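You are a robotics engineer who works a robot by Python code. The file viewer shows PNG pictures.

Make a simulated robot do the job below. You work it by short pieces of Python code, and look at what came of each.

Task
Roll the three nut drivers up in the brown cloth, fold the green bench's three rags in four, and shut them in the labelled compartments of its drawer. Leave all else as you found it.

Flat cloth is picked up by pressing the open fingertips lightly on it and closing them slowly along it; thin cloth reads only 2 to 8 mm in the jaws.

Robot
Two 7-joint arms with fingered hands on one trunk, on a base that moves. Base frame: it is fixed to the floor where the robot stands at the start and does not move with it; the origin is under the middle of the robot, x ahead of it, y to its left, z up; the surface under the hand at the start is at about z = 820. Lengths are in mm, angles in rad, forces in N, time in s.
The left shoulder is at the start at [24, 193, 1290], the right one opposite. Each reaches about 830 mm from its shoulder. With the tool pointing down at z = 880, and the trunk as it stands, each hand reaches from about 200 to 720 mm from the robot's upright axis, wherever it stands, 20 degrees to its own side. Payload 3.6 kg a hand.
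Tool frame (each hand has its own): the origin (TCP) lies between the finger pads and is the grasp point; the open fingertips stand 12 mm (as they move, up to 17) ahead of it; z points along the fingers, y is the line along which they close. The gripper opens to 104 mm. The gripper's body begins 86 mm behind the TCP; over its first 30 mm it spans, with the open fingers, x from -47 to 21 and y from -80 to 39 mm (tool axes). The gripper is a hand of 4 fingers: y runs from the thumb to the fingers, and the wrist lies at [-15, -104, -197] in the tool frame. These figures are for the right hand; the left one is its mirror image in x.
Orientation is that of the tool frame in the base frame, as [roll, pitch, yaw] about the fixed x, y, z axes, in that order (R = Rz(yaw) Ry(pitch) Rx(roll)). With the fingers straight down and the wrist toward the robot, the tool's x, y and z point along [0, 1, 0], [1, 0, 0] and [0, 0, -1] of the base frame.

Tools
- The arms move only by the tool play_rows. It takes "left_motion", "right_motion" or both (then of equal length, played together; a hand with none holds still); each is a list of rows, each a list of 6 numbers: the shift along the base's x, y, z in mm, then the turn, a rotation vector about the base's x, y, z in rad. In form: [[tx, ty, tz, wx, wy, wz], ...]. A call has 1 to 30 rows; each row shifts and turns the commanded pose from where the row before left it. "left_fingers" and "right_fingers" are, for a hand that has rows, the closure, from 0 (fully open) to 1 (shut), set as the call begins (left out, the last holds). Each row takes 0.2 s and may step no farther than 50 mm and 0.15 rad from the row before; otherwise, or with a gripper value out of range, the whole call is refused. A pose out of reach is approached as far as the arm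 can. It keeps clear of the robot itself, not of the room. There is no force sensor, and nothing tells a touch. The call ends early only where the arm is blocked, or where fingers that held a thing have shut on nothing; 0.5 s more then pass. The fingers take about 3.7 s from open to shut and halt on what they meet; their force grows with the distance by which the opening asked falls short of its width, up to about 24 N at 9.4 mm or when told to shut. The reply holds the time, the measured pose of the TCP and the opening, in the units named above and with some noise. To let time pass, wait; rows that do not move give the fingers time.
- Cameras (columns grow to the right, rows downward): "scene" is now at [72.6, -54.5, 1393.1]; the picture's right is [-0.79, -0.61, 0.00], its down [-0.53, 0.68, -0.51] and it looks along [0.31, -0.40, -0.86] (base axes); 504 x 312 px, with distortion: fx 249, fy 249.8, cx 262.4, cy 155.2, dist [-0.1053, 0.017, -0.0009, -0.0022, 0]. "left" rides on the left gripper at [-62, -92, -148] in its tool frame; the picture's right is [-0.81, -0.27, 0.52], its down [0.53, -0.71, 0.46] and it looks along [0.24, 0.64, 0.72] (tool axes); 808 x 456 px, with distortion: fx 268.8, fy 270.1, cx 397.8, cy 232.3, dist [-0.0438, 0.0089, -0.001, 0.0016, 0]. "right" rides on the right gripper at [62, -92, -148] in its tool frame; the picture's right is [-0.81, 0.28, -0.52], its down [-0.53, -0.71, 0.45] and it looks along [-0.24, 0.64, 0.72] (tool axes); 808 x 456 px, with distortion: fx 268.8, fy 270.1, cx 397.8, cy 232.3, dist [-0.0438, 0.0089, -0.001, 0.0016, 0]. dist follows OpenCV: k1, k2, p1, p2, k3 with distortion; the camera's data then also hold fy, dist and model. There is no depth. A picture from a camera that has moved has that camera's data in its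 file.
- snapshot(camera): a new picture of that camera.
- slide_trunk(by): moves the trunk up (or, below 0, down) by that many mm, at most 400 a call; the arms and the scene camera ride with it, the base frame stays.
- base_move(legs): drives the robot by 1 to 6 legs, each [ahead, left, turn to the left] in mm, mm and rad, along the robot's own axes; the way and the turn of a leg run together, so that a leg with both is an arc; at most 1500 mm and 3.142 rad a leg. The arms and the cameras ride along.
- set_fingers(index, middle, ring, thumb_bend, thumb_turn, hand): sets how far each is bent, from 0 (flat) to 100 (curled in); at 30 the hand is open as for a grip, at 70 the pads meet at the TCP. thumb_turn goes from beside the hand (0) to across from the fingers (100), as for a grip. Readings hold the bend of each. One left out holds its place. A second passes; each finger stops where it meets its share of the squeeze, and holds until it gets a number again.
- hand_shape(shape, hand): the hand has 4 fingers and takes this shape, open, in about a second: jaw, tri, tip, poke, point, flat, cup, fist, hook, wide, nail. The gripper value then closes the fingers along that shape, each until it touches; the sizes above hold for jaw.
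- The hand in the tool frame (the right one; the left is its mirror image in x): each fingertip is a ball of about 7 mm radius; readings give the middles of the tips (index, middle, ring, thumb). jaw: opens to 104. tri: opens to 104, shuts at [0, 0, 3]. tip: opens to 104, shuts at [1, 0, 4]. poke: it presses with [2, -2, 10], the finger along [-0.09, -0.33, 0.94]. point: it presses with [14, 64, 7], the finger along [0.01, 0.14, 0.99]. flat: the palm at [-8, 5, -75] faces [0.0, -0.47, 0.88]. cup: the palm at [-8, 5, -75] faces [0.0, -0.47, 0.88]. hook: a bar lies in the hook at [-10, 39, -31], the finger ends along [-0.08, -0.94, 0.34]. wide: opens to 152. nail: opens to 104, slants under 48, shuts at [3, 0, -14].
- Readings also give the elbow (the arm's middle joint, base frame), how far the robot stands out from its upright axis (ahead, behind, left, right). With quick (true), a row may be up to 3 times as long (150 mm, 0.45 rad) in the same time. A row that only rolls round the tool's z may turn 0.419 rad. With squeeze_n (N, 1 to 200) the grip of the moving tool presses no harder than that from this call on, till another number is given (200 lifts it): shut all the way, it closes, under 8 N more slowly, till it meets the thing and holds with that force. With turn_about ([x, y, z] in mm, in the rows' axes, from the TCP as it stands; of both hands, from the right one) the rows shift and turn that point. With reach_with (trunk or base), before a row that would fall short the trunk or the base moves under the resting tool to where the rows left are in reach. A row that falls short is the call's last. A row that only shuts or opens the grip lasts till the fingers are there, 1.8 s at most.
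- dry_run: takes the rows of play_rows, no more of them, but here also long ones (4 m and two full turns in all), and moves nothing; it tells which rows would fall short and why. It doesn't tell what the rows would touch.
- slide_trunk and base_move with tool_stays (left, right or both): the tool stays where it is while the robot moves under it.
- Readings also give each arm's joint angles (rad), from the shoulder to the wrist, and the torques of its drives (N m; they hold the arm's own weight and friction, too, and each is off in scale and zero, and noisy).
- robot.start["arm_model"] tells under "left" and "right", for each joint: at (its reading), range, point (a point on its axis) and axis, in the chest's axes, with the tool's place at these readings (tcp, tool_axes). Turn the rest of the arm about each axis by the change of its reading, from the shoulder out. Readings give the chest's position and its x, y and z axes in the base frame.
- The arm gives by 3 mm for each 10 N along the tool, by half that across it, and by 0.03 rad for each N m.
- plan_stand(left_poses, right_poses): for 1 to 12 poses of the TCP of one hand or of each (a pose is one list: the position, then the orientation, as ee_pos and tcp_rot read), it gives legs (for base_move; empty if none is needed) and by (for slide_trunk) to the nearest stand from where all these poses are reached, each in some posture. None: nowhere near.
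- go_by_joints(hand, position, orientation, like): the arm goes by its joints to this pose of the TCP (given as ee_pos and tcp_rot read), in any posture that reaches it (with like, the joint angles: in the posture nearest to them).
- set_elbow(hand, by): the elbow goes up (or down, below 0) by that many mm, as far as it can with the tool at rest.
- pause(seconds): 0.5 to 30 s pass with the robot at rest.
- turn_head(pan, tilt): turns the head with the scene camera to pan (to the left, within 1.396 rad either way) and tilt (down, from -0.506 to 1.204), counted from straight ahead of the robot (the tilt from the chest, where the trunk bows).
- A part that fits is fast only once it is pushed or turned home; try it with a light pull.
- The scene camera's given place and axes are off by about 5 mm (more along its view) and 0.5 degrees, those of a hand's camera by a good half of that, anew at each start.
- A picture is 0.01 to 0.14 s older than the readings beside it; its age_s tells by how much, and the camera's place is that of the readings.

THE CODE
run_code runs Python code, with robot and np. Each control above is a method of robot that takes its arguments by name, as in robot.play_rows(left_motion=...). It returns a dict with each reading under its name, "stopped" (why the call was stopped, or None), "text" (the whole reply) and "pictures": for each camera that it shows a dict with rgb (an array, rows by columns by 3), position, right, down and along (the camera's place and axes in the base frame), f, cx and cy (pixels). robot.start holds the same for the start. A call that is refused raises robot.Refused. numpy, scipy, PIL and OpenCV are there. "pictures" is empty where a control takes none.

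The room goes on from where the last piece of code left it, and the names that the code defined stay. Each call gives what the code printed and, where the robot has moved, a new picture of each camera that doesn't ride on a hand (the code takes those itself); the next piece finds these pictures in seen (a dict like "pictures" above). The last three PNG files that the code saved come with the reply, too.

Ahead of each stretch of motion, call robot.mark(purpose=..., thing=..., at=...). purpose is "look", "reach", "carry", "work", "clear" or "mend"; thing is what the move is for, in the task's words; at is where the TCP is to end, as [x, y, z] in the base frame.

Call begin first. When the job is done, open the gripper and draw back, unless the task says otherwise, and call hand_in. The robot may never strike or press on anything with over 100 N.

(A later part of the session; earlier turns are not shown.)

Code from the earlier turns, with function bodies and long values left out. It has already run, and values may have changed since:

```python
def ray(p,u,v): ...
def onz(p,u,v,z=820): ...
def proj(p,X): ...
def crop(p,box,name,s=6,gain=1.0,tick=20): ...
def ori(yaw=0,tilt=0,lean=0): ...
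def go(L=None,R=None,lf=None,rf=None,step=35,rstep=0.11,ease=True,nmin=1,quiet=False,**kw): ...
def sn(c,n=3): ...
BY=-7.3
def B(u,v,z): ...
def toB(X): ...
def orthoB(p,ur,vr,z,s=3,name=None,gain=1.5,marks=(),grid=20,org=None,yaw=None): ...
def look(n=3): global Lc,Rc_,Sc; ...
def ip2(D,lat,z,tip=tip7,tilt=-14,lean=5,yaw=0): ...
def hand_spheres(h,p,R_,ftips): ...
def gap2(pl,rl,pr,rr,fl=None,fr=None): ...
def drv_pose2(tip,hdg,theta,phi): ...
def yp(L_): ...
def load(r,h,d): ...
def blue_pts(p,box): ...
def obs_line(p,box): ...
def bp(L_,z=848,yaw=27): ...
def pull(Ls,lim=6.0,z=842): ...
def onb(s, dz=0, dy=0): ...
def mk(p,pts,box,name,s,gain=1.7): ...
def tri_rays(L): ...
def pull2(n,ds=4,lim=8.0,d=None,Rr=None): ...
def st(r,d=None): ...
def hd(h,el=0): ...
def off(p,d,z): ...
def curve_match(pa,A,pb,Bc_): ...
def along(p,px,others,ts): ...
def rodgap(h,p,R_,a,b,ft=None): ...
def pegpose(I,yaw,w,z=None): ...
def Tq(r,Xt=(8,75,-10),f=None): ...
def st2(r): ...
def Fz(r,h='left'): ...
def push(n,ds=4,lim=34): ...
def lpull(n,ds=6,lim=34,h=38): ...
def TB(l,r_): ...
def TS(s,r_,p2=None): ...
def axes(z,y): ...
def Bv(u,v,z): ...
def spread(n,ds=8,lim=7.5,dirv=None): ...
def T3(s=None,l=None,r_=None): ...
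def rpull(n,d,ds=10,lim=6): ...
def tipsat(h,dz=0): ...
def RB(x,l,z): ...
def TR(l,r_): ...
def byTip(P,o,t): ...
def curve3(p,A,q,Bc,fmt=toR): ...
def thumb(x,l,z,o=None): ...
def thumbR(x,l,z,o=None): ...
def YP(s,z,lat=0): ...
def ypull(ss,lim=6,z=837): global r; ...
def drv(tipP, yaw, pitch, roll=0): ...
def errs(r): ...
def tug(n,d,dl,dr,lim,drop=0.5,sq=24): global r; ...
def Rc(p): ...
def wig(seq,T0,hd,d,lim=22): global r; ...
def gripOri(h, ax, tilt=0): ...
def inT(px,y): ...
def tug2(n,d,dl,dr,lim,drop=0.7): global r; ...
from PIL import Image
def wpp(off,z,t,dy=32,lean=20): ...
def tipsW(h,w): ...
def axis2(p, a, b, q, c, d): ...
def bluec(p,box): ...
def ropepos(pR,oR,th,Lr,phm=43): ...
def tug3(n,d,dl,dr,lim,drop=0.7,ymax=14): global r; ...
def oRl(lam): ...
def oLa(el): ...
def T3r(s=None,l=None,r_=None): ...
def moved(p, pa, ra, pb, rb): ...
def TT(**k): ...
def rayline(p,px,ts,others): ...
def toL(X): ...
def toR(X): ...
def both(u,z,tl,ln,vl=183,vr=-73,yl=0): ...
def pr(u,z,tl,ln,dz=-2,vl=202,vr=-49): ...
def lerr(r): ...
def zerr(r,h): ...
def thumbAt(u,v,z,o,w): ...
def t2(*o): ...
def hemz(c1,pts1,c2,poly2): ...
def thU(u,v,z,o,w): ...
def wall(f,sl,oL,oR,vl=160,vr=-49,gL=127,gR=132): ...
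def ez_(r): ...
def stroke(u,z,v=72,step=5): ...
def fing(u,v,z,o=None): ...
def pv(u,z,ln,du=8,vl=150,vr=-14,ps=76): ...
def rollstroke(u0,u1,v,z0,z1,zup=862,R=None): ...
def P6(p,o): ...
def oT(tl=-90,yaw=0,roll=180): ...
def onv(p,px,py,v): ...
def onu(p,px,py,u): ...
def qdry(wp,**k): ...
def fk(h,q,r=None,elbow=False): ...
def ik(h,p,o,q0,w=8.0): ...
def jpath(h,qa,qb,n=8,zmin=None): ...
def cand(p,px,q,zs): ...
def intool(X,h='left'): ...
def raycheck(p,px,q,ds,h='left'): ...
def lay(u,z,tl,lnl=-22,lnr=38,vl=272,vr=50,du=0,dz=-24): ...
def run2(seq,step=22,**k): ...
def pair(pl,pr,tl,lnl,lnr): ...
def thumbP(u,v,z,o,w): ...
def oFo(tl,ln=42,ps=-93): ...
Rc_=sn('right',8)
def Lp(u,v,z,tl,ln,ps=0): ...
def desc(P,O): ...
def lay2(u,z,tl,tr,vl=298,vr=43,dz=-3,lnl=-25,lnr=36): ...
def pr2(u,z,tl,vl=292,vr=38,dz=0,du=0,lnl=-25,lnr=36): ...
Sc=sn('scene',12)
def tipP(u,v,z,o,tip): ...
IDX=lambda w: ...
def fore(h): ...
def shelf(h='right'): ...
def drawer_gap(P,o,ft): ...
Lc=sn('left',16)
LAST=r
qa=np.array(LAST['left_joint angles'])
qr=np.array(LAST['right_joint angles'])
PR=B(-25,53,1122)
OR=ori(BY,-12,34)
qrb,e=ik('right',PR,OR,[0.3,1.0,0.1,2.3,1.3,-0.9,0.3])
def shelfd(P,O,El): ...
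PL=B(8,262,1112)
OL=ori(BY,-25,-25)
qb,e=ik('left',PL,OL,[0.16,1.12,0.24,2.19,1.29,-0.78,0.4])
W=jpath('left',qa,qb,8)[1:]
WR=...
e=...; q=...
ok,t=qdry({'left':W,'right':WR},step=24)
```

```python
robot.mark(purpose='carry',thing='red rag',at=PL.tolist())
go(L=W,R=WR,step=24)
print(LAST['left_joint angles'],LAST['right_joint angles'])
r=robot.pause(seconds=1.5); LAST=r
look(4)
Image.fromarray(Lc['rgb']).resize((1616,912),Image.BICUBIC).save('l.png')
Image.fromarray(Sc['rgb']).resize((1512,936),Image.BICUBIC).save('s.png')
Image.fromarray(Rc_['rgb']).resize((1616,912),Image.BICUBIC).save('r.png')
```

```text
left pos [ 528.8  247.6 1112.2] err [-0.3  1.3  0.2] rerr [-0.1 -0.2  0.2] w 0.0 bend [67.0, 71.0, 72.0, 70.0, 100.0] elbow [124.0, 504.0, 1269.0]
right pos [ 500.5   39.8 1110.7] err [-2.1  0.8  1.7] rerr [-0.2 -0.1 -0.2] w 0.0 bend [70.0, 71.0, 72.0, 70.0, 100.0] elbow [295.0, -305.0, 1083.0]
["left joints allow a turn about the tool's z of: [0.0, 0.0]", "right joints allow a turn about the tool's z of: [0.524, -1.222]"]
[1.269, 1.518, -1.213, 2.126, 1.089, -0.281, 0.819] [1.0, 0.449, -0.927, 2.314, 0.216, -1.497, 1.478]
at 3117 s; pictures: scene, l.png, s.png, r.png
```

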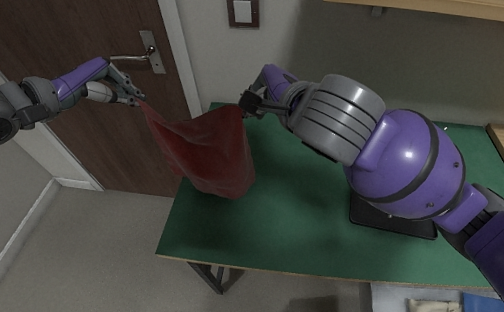

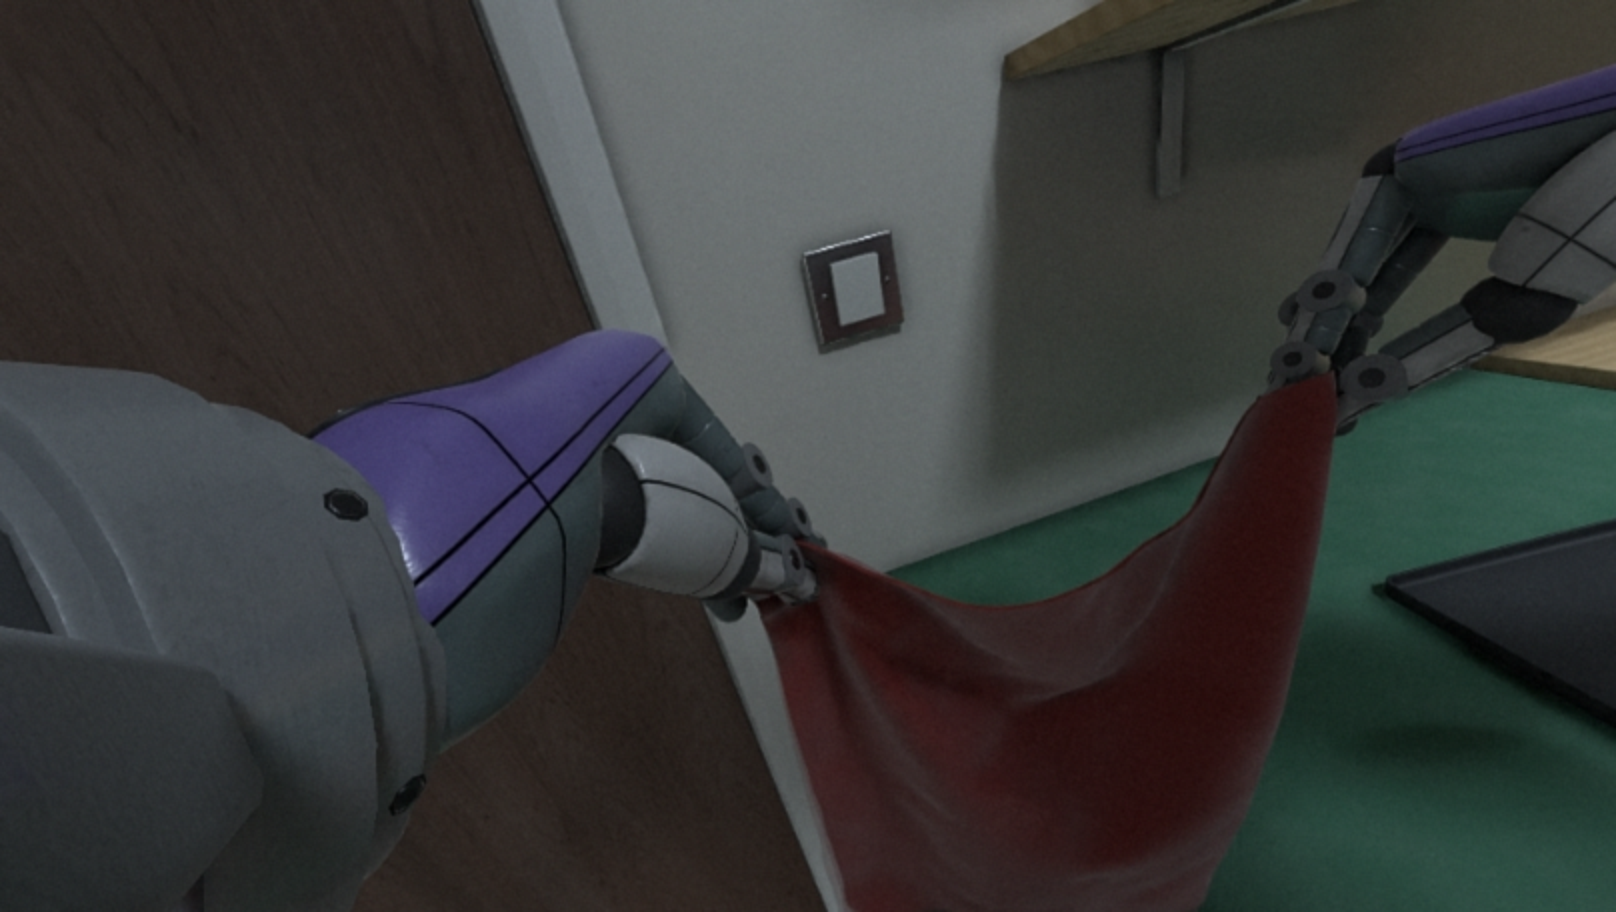

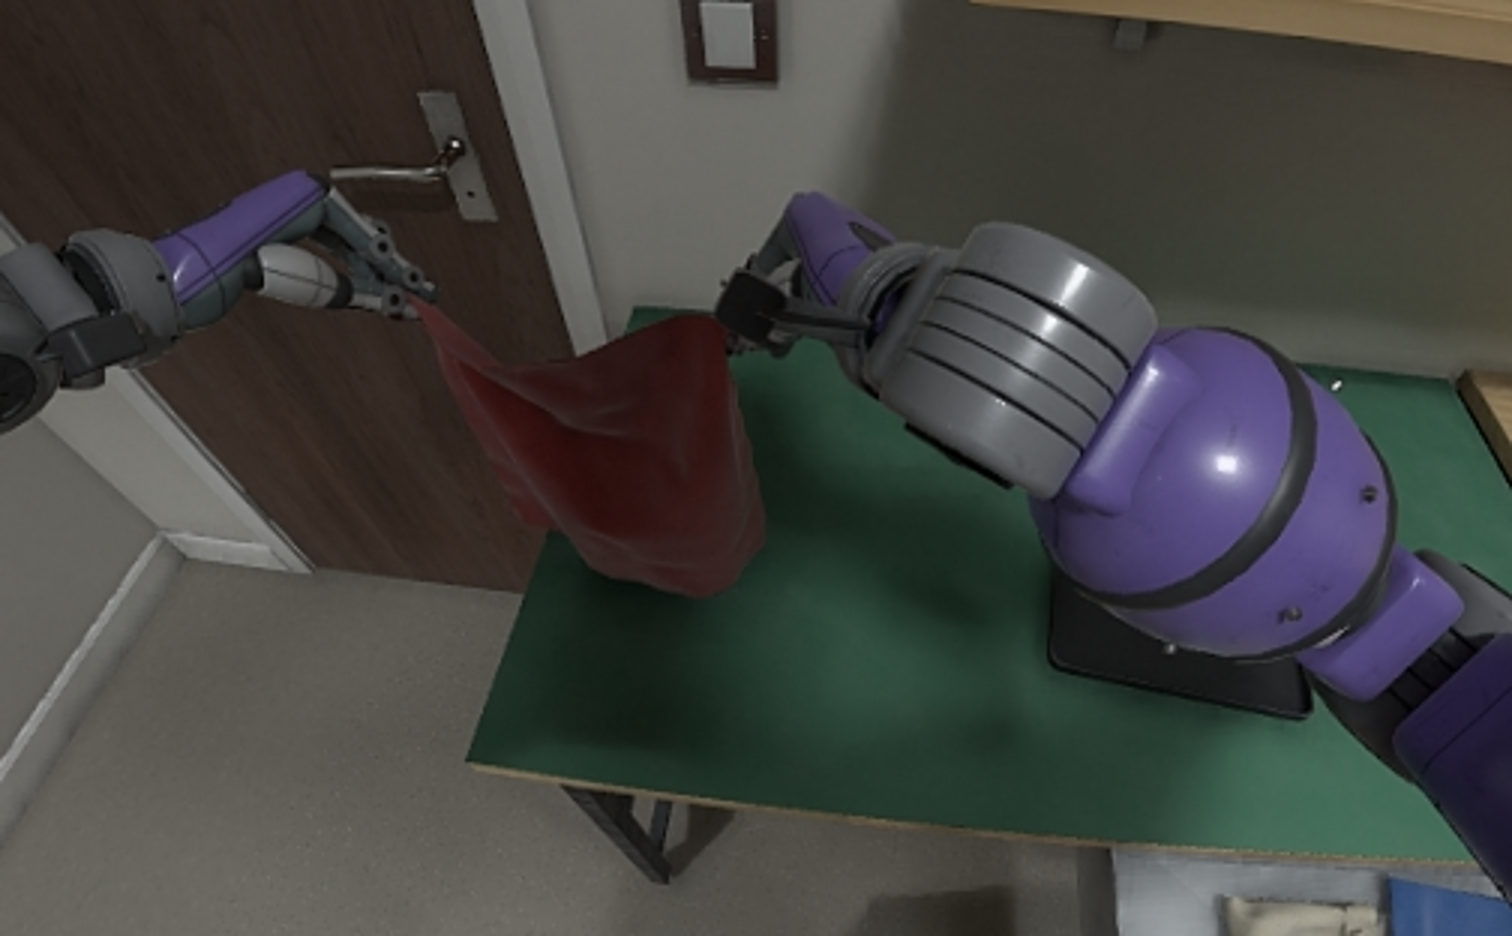

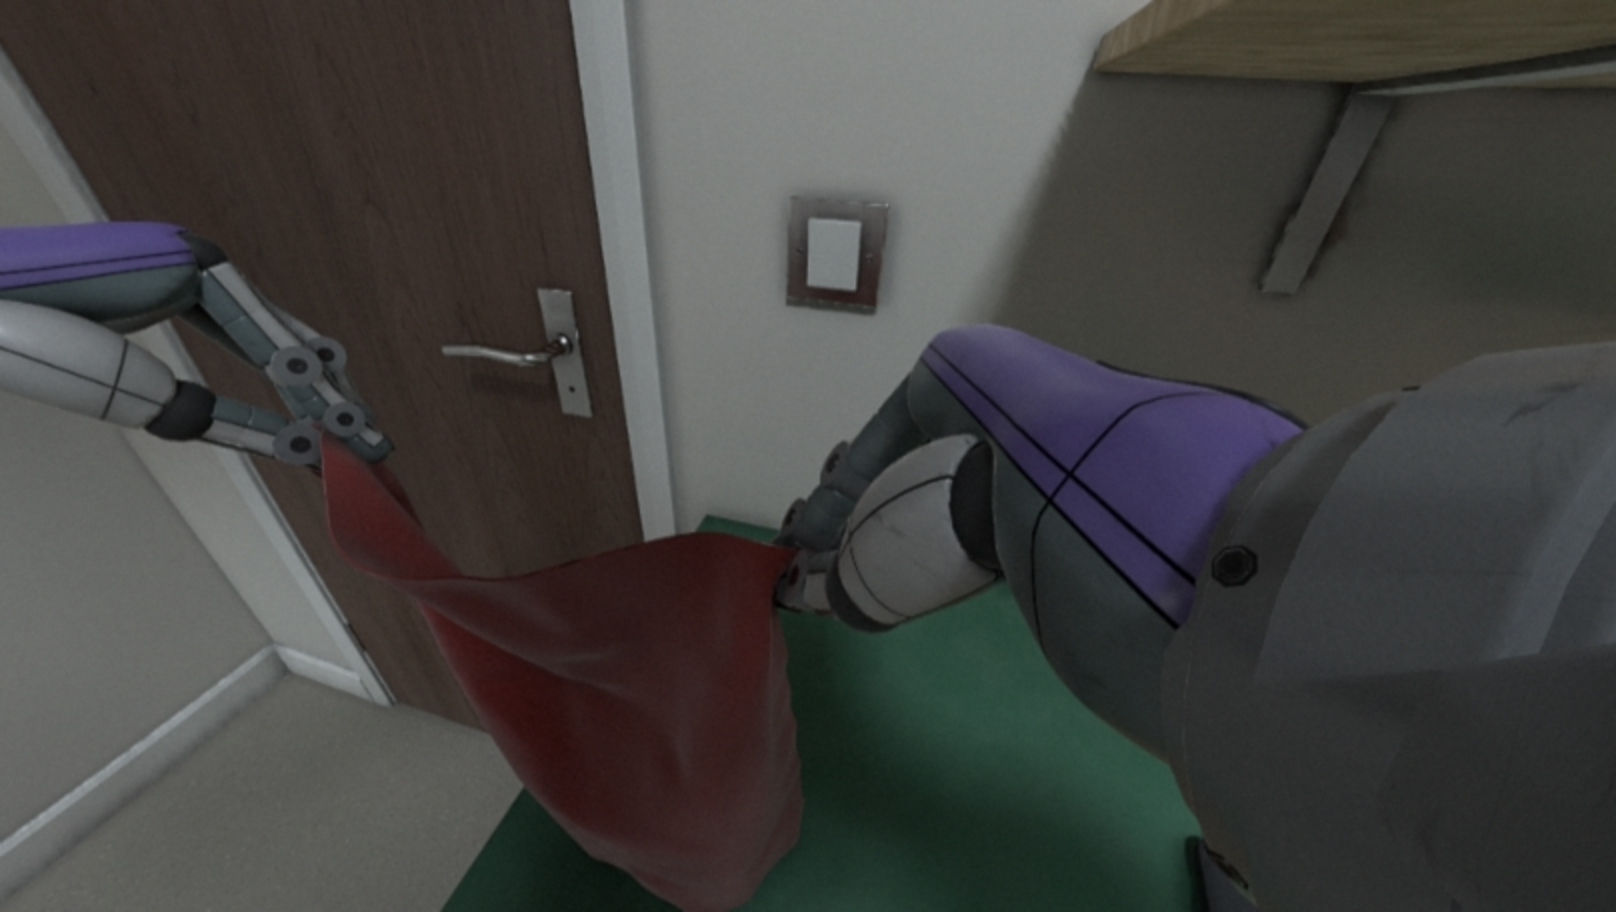

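```python
hl=np.array([(804,543),(860,565),(920,590),(990,606),(1060,595),(1120,562),(1185,517),(1215,465),(1255,402),(1300,381),(1333,373)])/2
hr=np.array([(323,428),(323,480),(332,535),(360,568),(420,580),(500,578),(570,562),(640,543),(705,533),(750,541),(797,549)])/2
def dens(h,n=200):
    s=np.r_[0,np.cumsum(np.linalg.norm(np.diff(h,axis=0),axis=1))]; t=np.linspace(0,s[-1],n); return np.c_[np.interp(t,s,h[:,0]),np.interp(t,s,h[:,1])]
HR=dens(hr)
for px in hl:
    o=np.array(Lc['position']); d=ray(Lc,*px); d=d/np.linalg.norm(d)
    S=np.arange(120,400,1.0); X=o+S[:,None]*d; Q=proj(Rc_,X)
    D=np.linalg.norm(Q[:,None]-HR[None],axis=2).min(1)
    idx=[i for i in range(1,len(S)-1) if D[i]<=D[i-1] and D[i]<=D[i+1] and D[i]<4]
    print(px,[(toB(X[i]).round().tolist(),round(D[i],1)) for i in idx][:4])
```

```text
[402.  271.5] [([-1.0, 256.0, 1125.0], np.float64(0.6))]
[430.  282.5] [([-14.0, 242.0, 1120.0], np.float64(0.5))]
[460. 295.] [([-26.0, 228.0, 1113.0], np.float64(0.9)), ([103.0, 188.0, 1001.0], np.float64(0.7)), ([105.0, 187.0, 999.0], np.float64(0.1)), ([107.0, 186.0, 997.0], np.float64(0.4))]
[495. 303.] [([-36.0, 212.0, 1108.0], np.float64(0.2)), ([16.0, 186.0, 1056.0], np.float64(0.6)), ([18.0, 185.0, 1055.0], np.float64(0.1))]
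[530.  297.5] [([-43.0, 194.0, 1111.0], np.float64(0.6)), ([-20.0, 179.0, 1087.0], np.float64(0.4))]
[560. 281.] [([-50.0, 181.0, 1121.0], np.float64(0.6)), ([-28.0, 163.0, 1100.0], np.float64(0.6))]
[592.5 258.5] [([-56.0, 170.0, 1135.0], np.float64(0.4)), ([-30.0, 142.0, 1110.0], np.float64(0.8))]
[607.5 232.5] [([-58.0, 165.0, 1148.0], np.float64(0.6)), ([-17.0, 118.0, 1115.0], np.float64(0.6))]
[627.5 201. ] [([-59.0, 157.0, 1161.0], np.float64(0.6)), ([-1.0, 85.0, 1123.0], np.float64(2.6))]
[650.  190.5] [([-63.0, 151.0, 1165.0], np.float64(1.0)), ([-11.0, 80.0, 1132.0], np.float64(2.3))]
[666.5 186.5] [([-66.0, 146.0, 1166.0], np.float64(0.5)), ([-20.0, 79.0, 1137.0], np.float64(0.3)), ([-10.0, 65.0, 1130.0], np.float64(0.2))]
at 3117 s; pictures: none, as the robot has not moved
```

```python
robot.mark(purpose='work',thing='red rag',at=B(8,276,1118).tolist())
run2([lay2(8,1118,-25,-16,276,48)],step=12)
r=robot.pause(seconds=1.5); LAST=r
look(4)
crop(Sc,(110,70,300,230),'s.png',6,1.6)
crop(Lc,(330,150,720,456),'l.png',3,1.6)
crop(Rc_,(120,180,450,456),'r.png',3,1.6)
```

```text
True every row is in reach
left pos [ 531.3  261.3 1118.6] err [0.4 1.2 0.6] rerr [-0.2 -0.3  0.2] w 0.0 bend [67.0, 71.0, 72.0, 70.0, 100.0] elbow [120.0, 505.0, 1273.0]
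right pos [ 499.7   34.7 1115.8] err [-2.2  0.7  0.8] rerr [-0.4 -0.1 -0.1] w 0.0 bend [70.0, 71.0, 72.0, 70.0, 100.0] elbow [289.0, -314.0, 1082.0]
["left joints allow a turn about the tool's z of: [0.0, 0.0]", "right joints allow a turn about the tool's z of: [0.698, -1.222]"]
at 3120 s; pictures: scene, s.png, l.png, r.png
```

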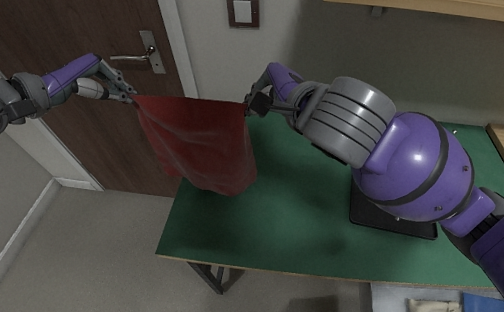

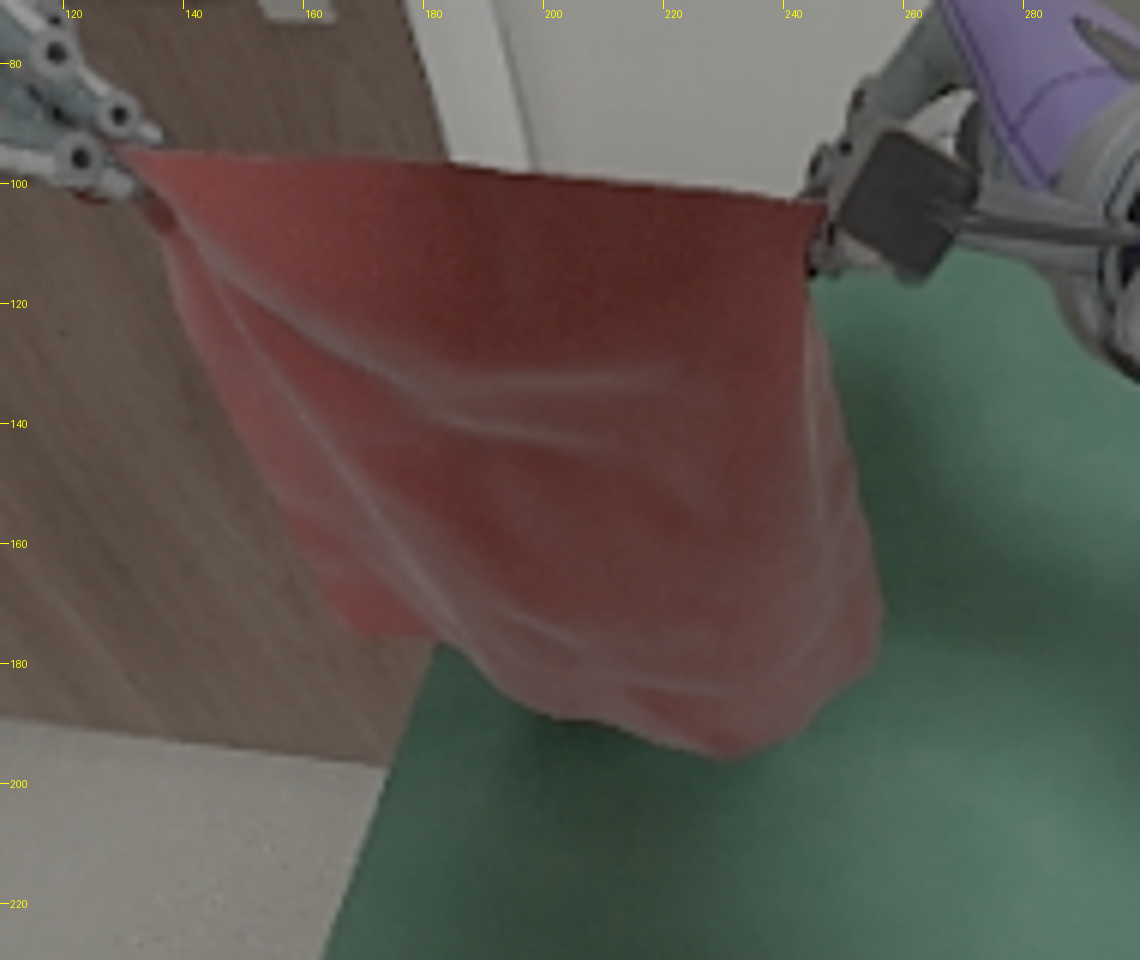

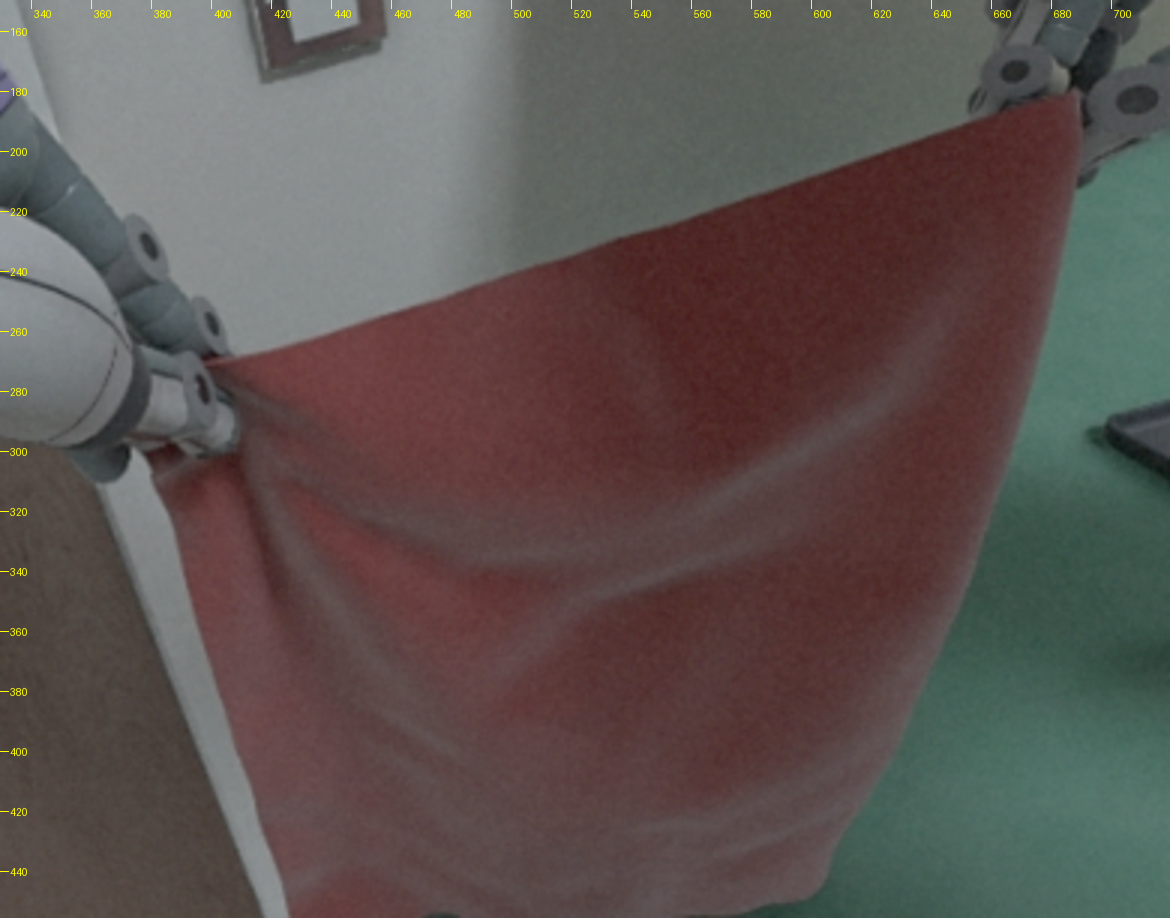

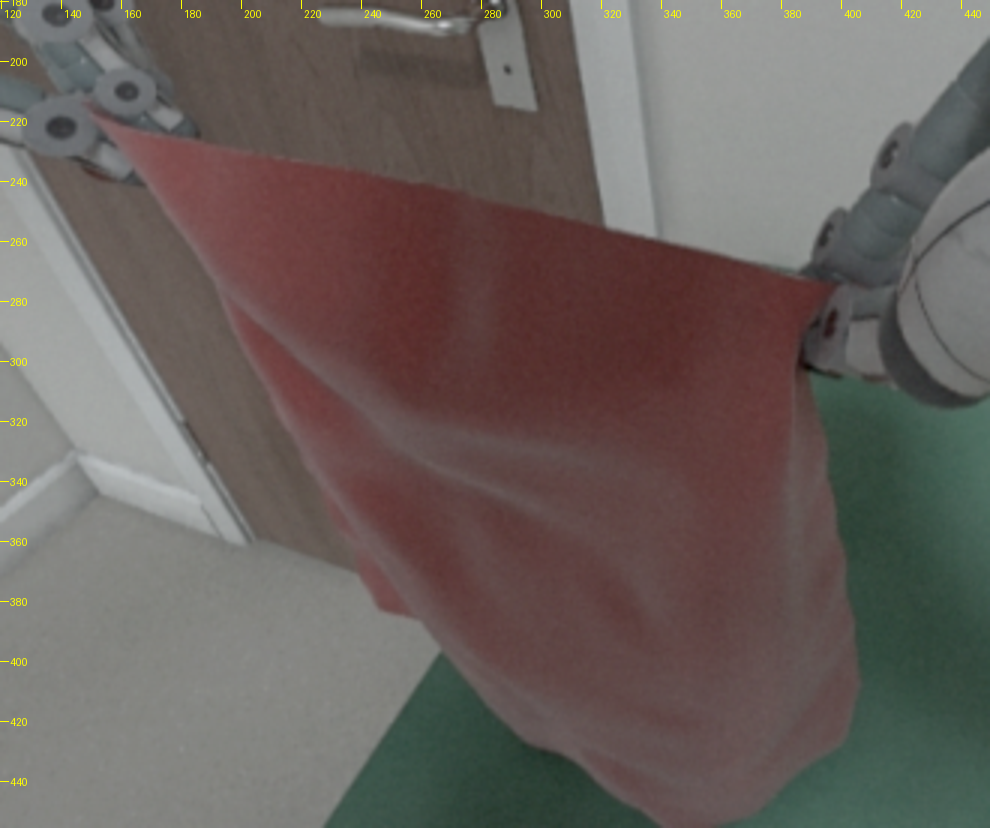

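```python
print('BL',t2((Sc,(167.5,175)),(Rc_,(245,382))))
print('BR',t2((Sc,(255.5,178)),(Rc_,(401,425)),(Lc,(603,447))))
print('BR',t2((Sc,(255.5,178)),(Rc_,(401,425))))
print('BR2',t2((Sc,(257,170)),(Rc_,(406,406))))
print('mid',t2((Sc,(231,196)),(Rc_,(345,456))))
print('mid2',t2((Sc,(197,188)),(Rc_,(294,427))))
for z in (860,875,890):
    print(z,[toB(onz(Sc,*p,z)).round().tolist() for p in [(167.5,175),(183,176),(197,188),(231,196),(244,190),(255.5,178),(257,170)]])
```

```text
BL (array([ 19., 291., 836.]), array([1., 1.]))
BR (array([ 37.,  60., 794.]), array([28.8, 15.1, 43.2]))
BR (array([ 18.,  44., 875.]), array([0.3, 0.3]))
BR2 (array([ 38.,  44., 882.]), array([0.3, 0.3]))
mid (array([-21., 104., 839.]), array([0.9, 0.9]))
mid2 (array([ -9., 192., 832.]), array([6.5, 6.5]))
860 [[5.0, 279.0, 860.0], [8.0, 236.0, 860.0], [-22.0, 188.0, 860.0], [-33.0, 98.0, 860.0], [-11.0, 69.0, 860.0], [28.0, 46.0, 860.0], [53.0, 46.0, 860.0]]
875 [[-4.0, 270.0, 875.0], [-1.0, 229.0, 875.0], [-30.0, 182.0, 875.0], [-41.0, 94.0, 875.0], [-20.0, 67.0, 875.0], [18.0, 44.0, 875.0], [43.0, 44.0, 875.0]]
890 [[-13.0, 262.0, 890.0], [-10.0, 222.0, 890.0], [-39.0, 177.0, 890.0], [-49.0, 91.0, 890.0], [-29.0, 64.0, 890.0], [8.0, 42.0, 890.0], [32.0, 42.0, 890.0]]
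at 3120 s; pictures: none, as the robot has not moved
```

```python
robot.mark(purpose='work',thing='red rag',at=B(174,276,962).tolist())
vl,vr=276,52
seq=[lay2(-15,1098,-25,-16,vl,vr),lay2(-12,1074,-27,-19,vl,vr),lay2(45,1050,-30,-27,vl,vr),lay2(100,1024,-32,-32,vl,vr),lay2(143,995,-34,-34,vl,vr),lay2(174,962,-36,-36,vl,vr)]
run2(seq,step=18)
look(4)
crop(Sc,(130,70,320,230),'s.png',6,1.6)
crop(Lc,(330,150,720,456),'l.png',3,1.6)
crop(Rc_,(120,180,500,456),'r.png',3,1.6)
```

```text
True every row is in reach
left pos [695.  239.6 962.5] err [-0.6  0.5  0.5] rerr [-0.  -0.2 -0. ] w 0.0 bend [67.0, 71.0, 72.0, 70.0, 100.0] elbow [258.0, 412.0, 1144.0]
right pos [665.  18. 960.] err [-2.1  1.1  1. ] rerr [-0.1 -0.1 -0.1] w 0.0 bend [70.0, 71.0, 72.0, 70.0, 100.0] elbow [261.0, -279.0, 1041.0]
["left joints allow a turn about the tool's z of: [0.698, -2.793]", "right joints allow a turn about the tool's z of: [3.491, -5.411]"]
at 3124 s; pictures: scene, s.png, l.png, r.png
```

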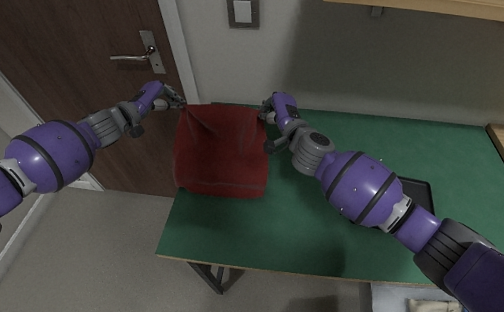

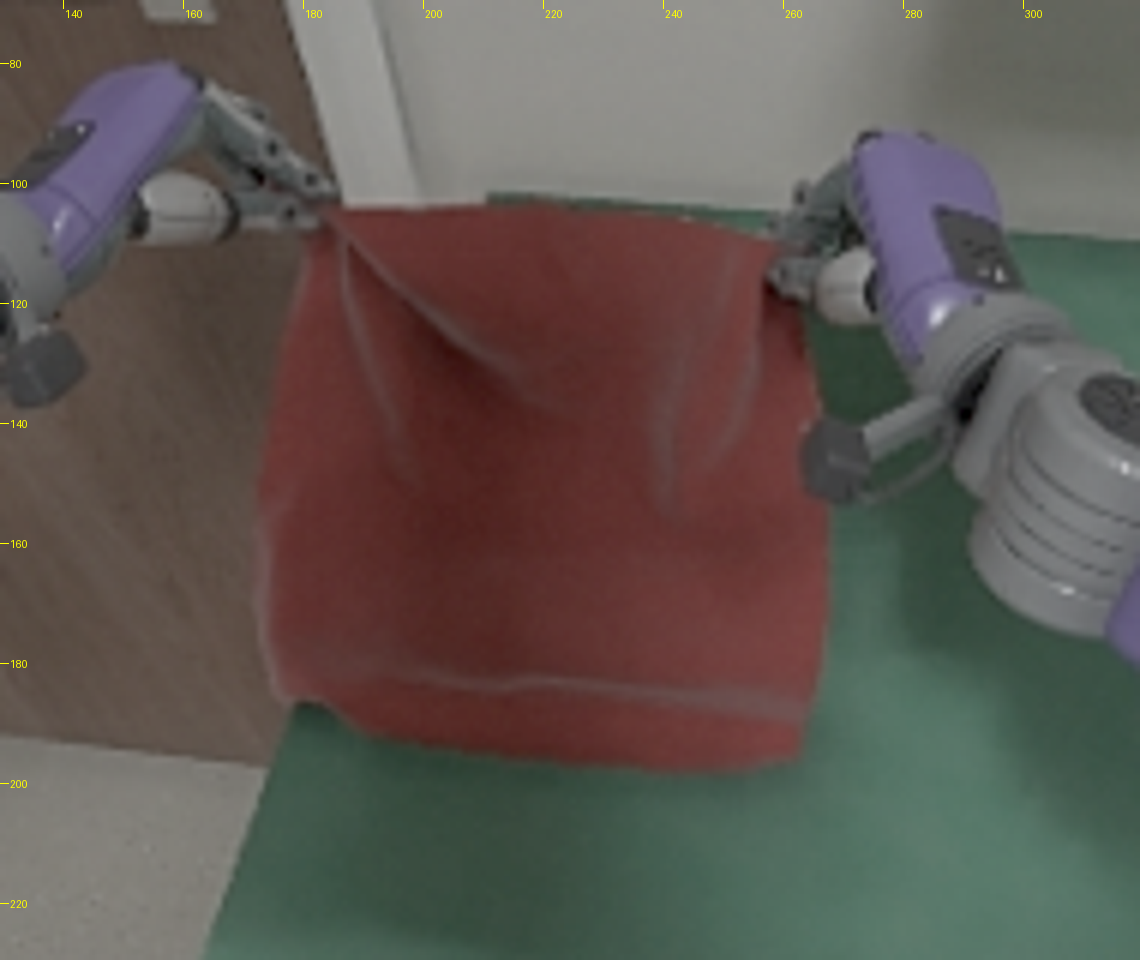

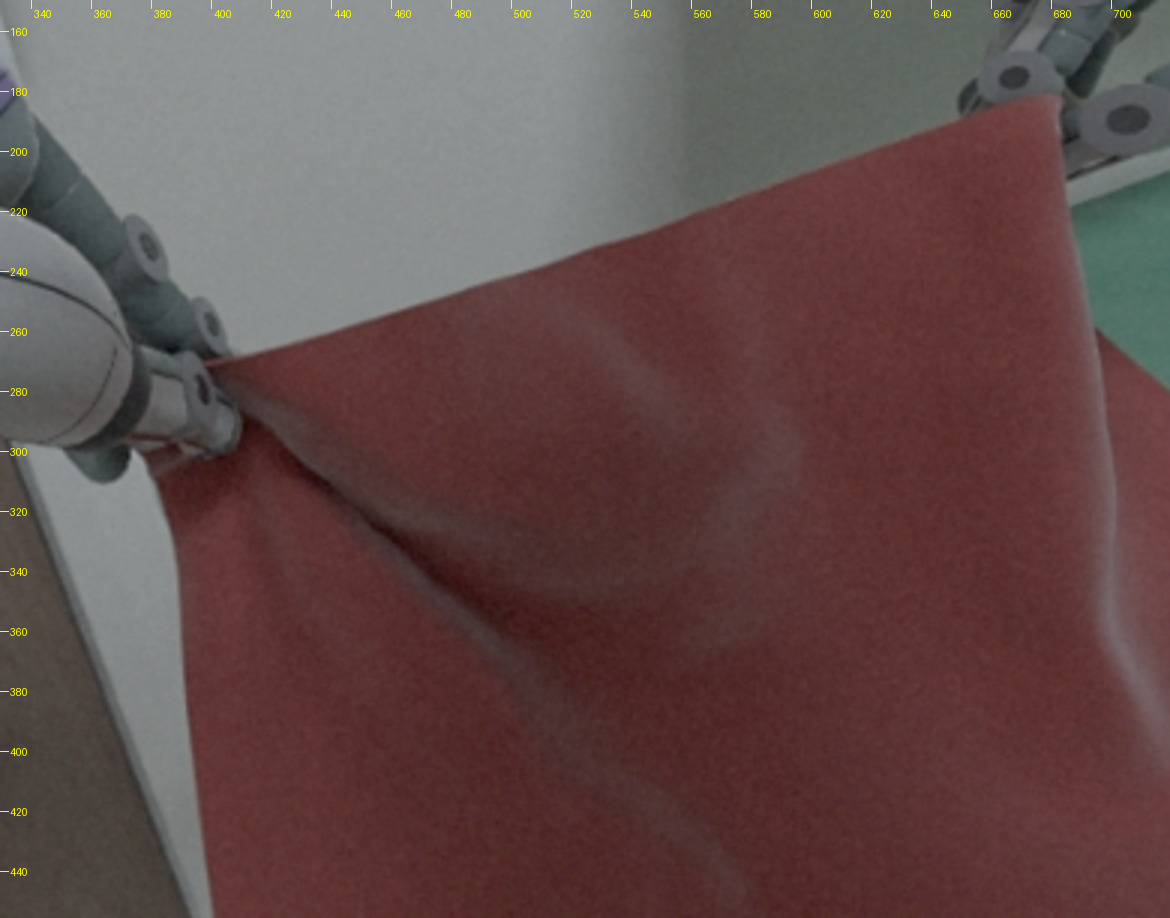

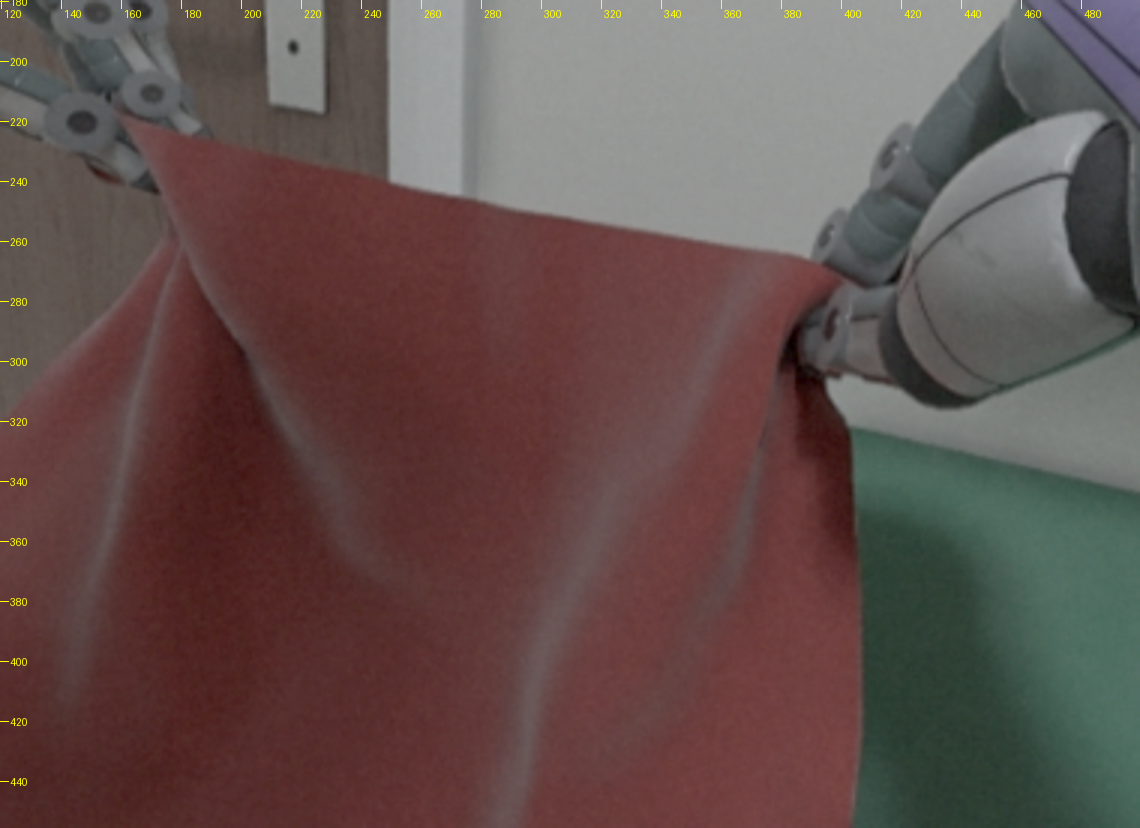

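```python
for p in [(176,186),(183,187),(192,192),(215,196),(240,198),(255,198),(263,196),(264,188),(267,170),(267,155),(173,170),(172,152)]:
    print(p,toB(onz(Sc,*p,822)).round())
orthoB(Sc,(-80,220),(-30,340),822,3,'o.png')
```

```text
(176, 186) [ -3. 263. 822.]
(183, 187) [ -4. 243. 822.]
(192, 192) [-15. 213. 822.]
(215, 196) [-18. 149. 822.]
(240, 198) [-15.  82. 822.]
(255, 198) [-10.  43. 822.]
(263, 196) [ -1.  23. 822.]
(264, 188) [ 24.  23. 822.]
(267, 170) [ 83.  23. 822.]
(267, 155) [137.  30. 822.]
(173, 170) [ 47. 291. 822.]
(172, 152) [110. 318. 822.]
at 3124 s; pictures: o.png
```

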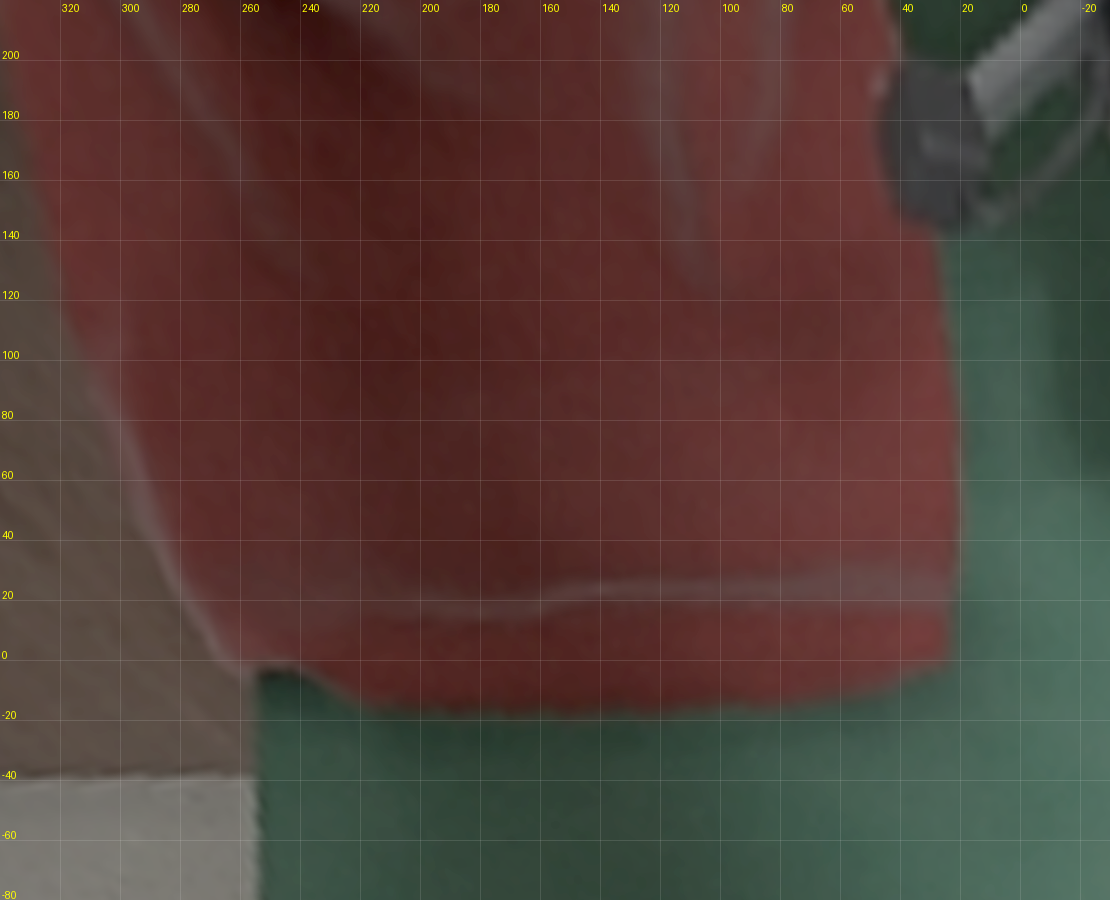

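```python
S8=sn('scene',12)
crop(S8,(165,150,280,215),'s.png',12,1.7)
Image.fromarray((255*(Lc['rgb']/255.)**(1/1.5)).astype(np.uint8)).resize((1616,912),Image.BICUBIC).save('l.png')
Image.fromarray((255*(Rc_['rgb']/255.)**(1/1.5)).astype(np.uint8)).resize((1616,912),Image.BICUBIC).save('r.png')
for X in [B(-1,23,822),B(24,23,822),B(83,23,822),B(-15,150,822),B(0,270,822)]: print(proj(Lc,X).round(),proj(Rc_,X).round())
```

```text
[4637. 2036.] [-423. 5871.]
[1735.  783.] [ 279. 1273.]
[890. 421.] [382. 621.]
[6849. 6172.] [-1458.  2456.]
[1340. 3067.] [-558.  820.]
at 3124 s; pictures: s.png, l.png, r.png
```

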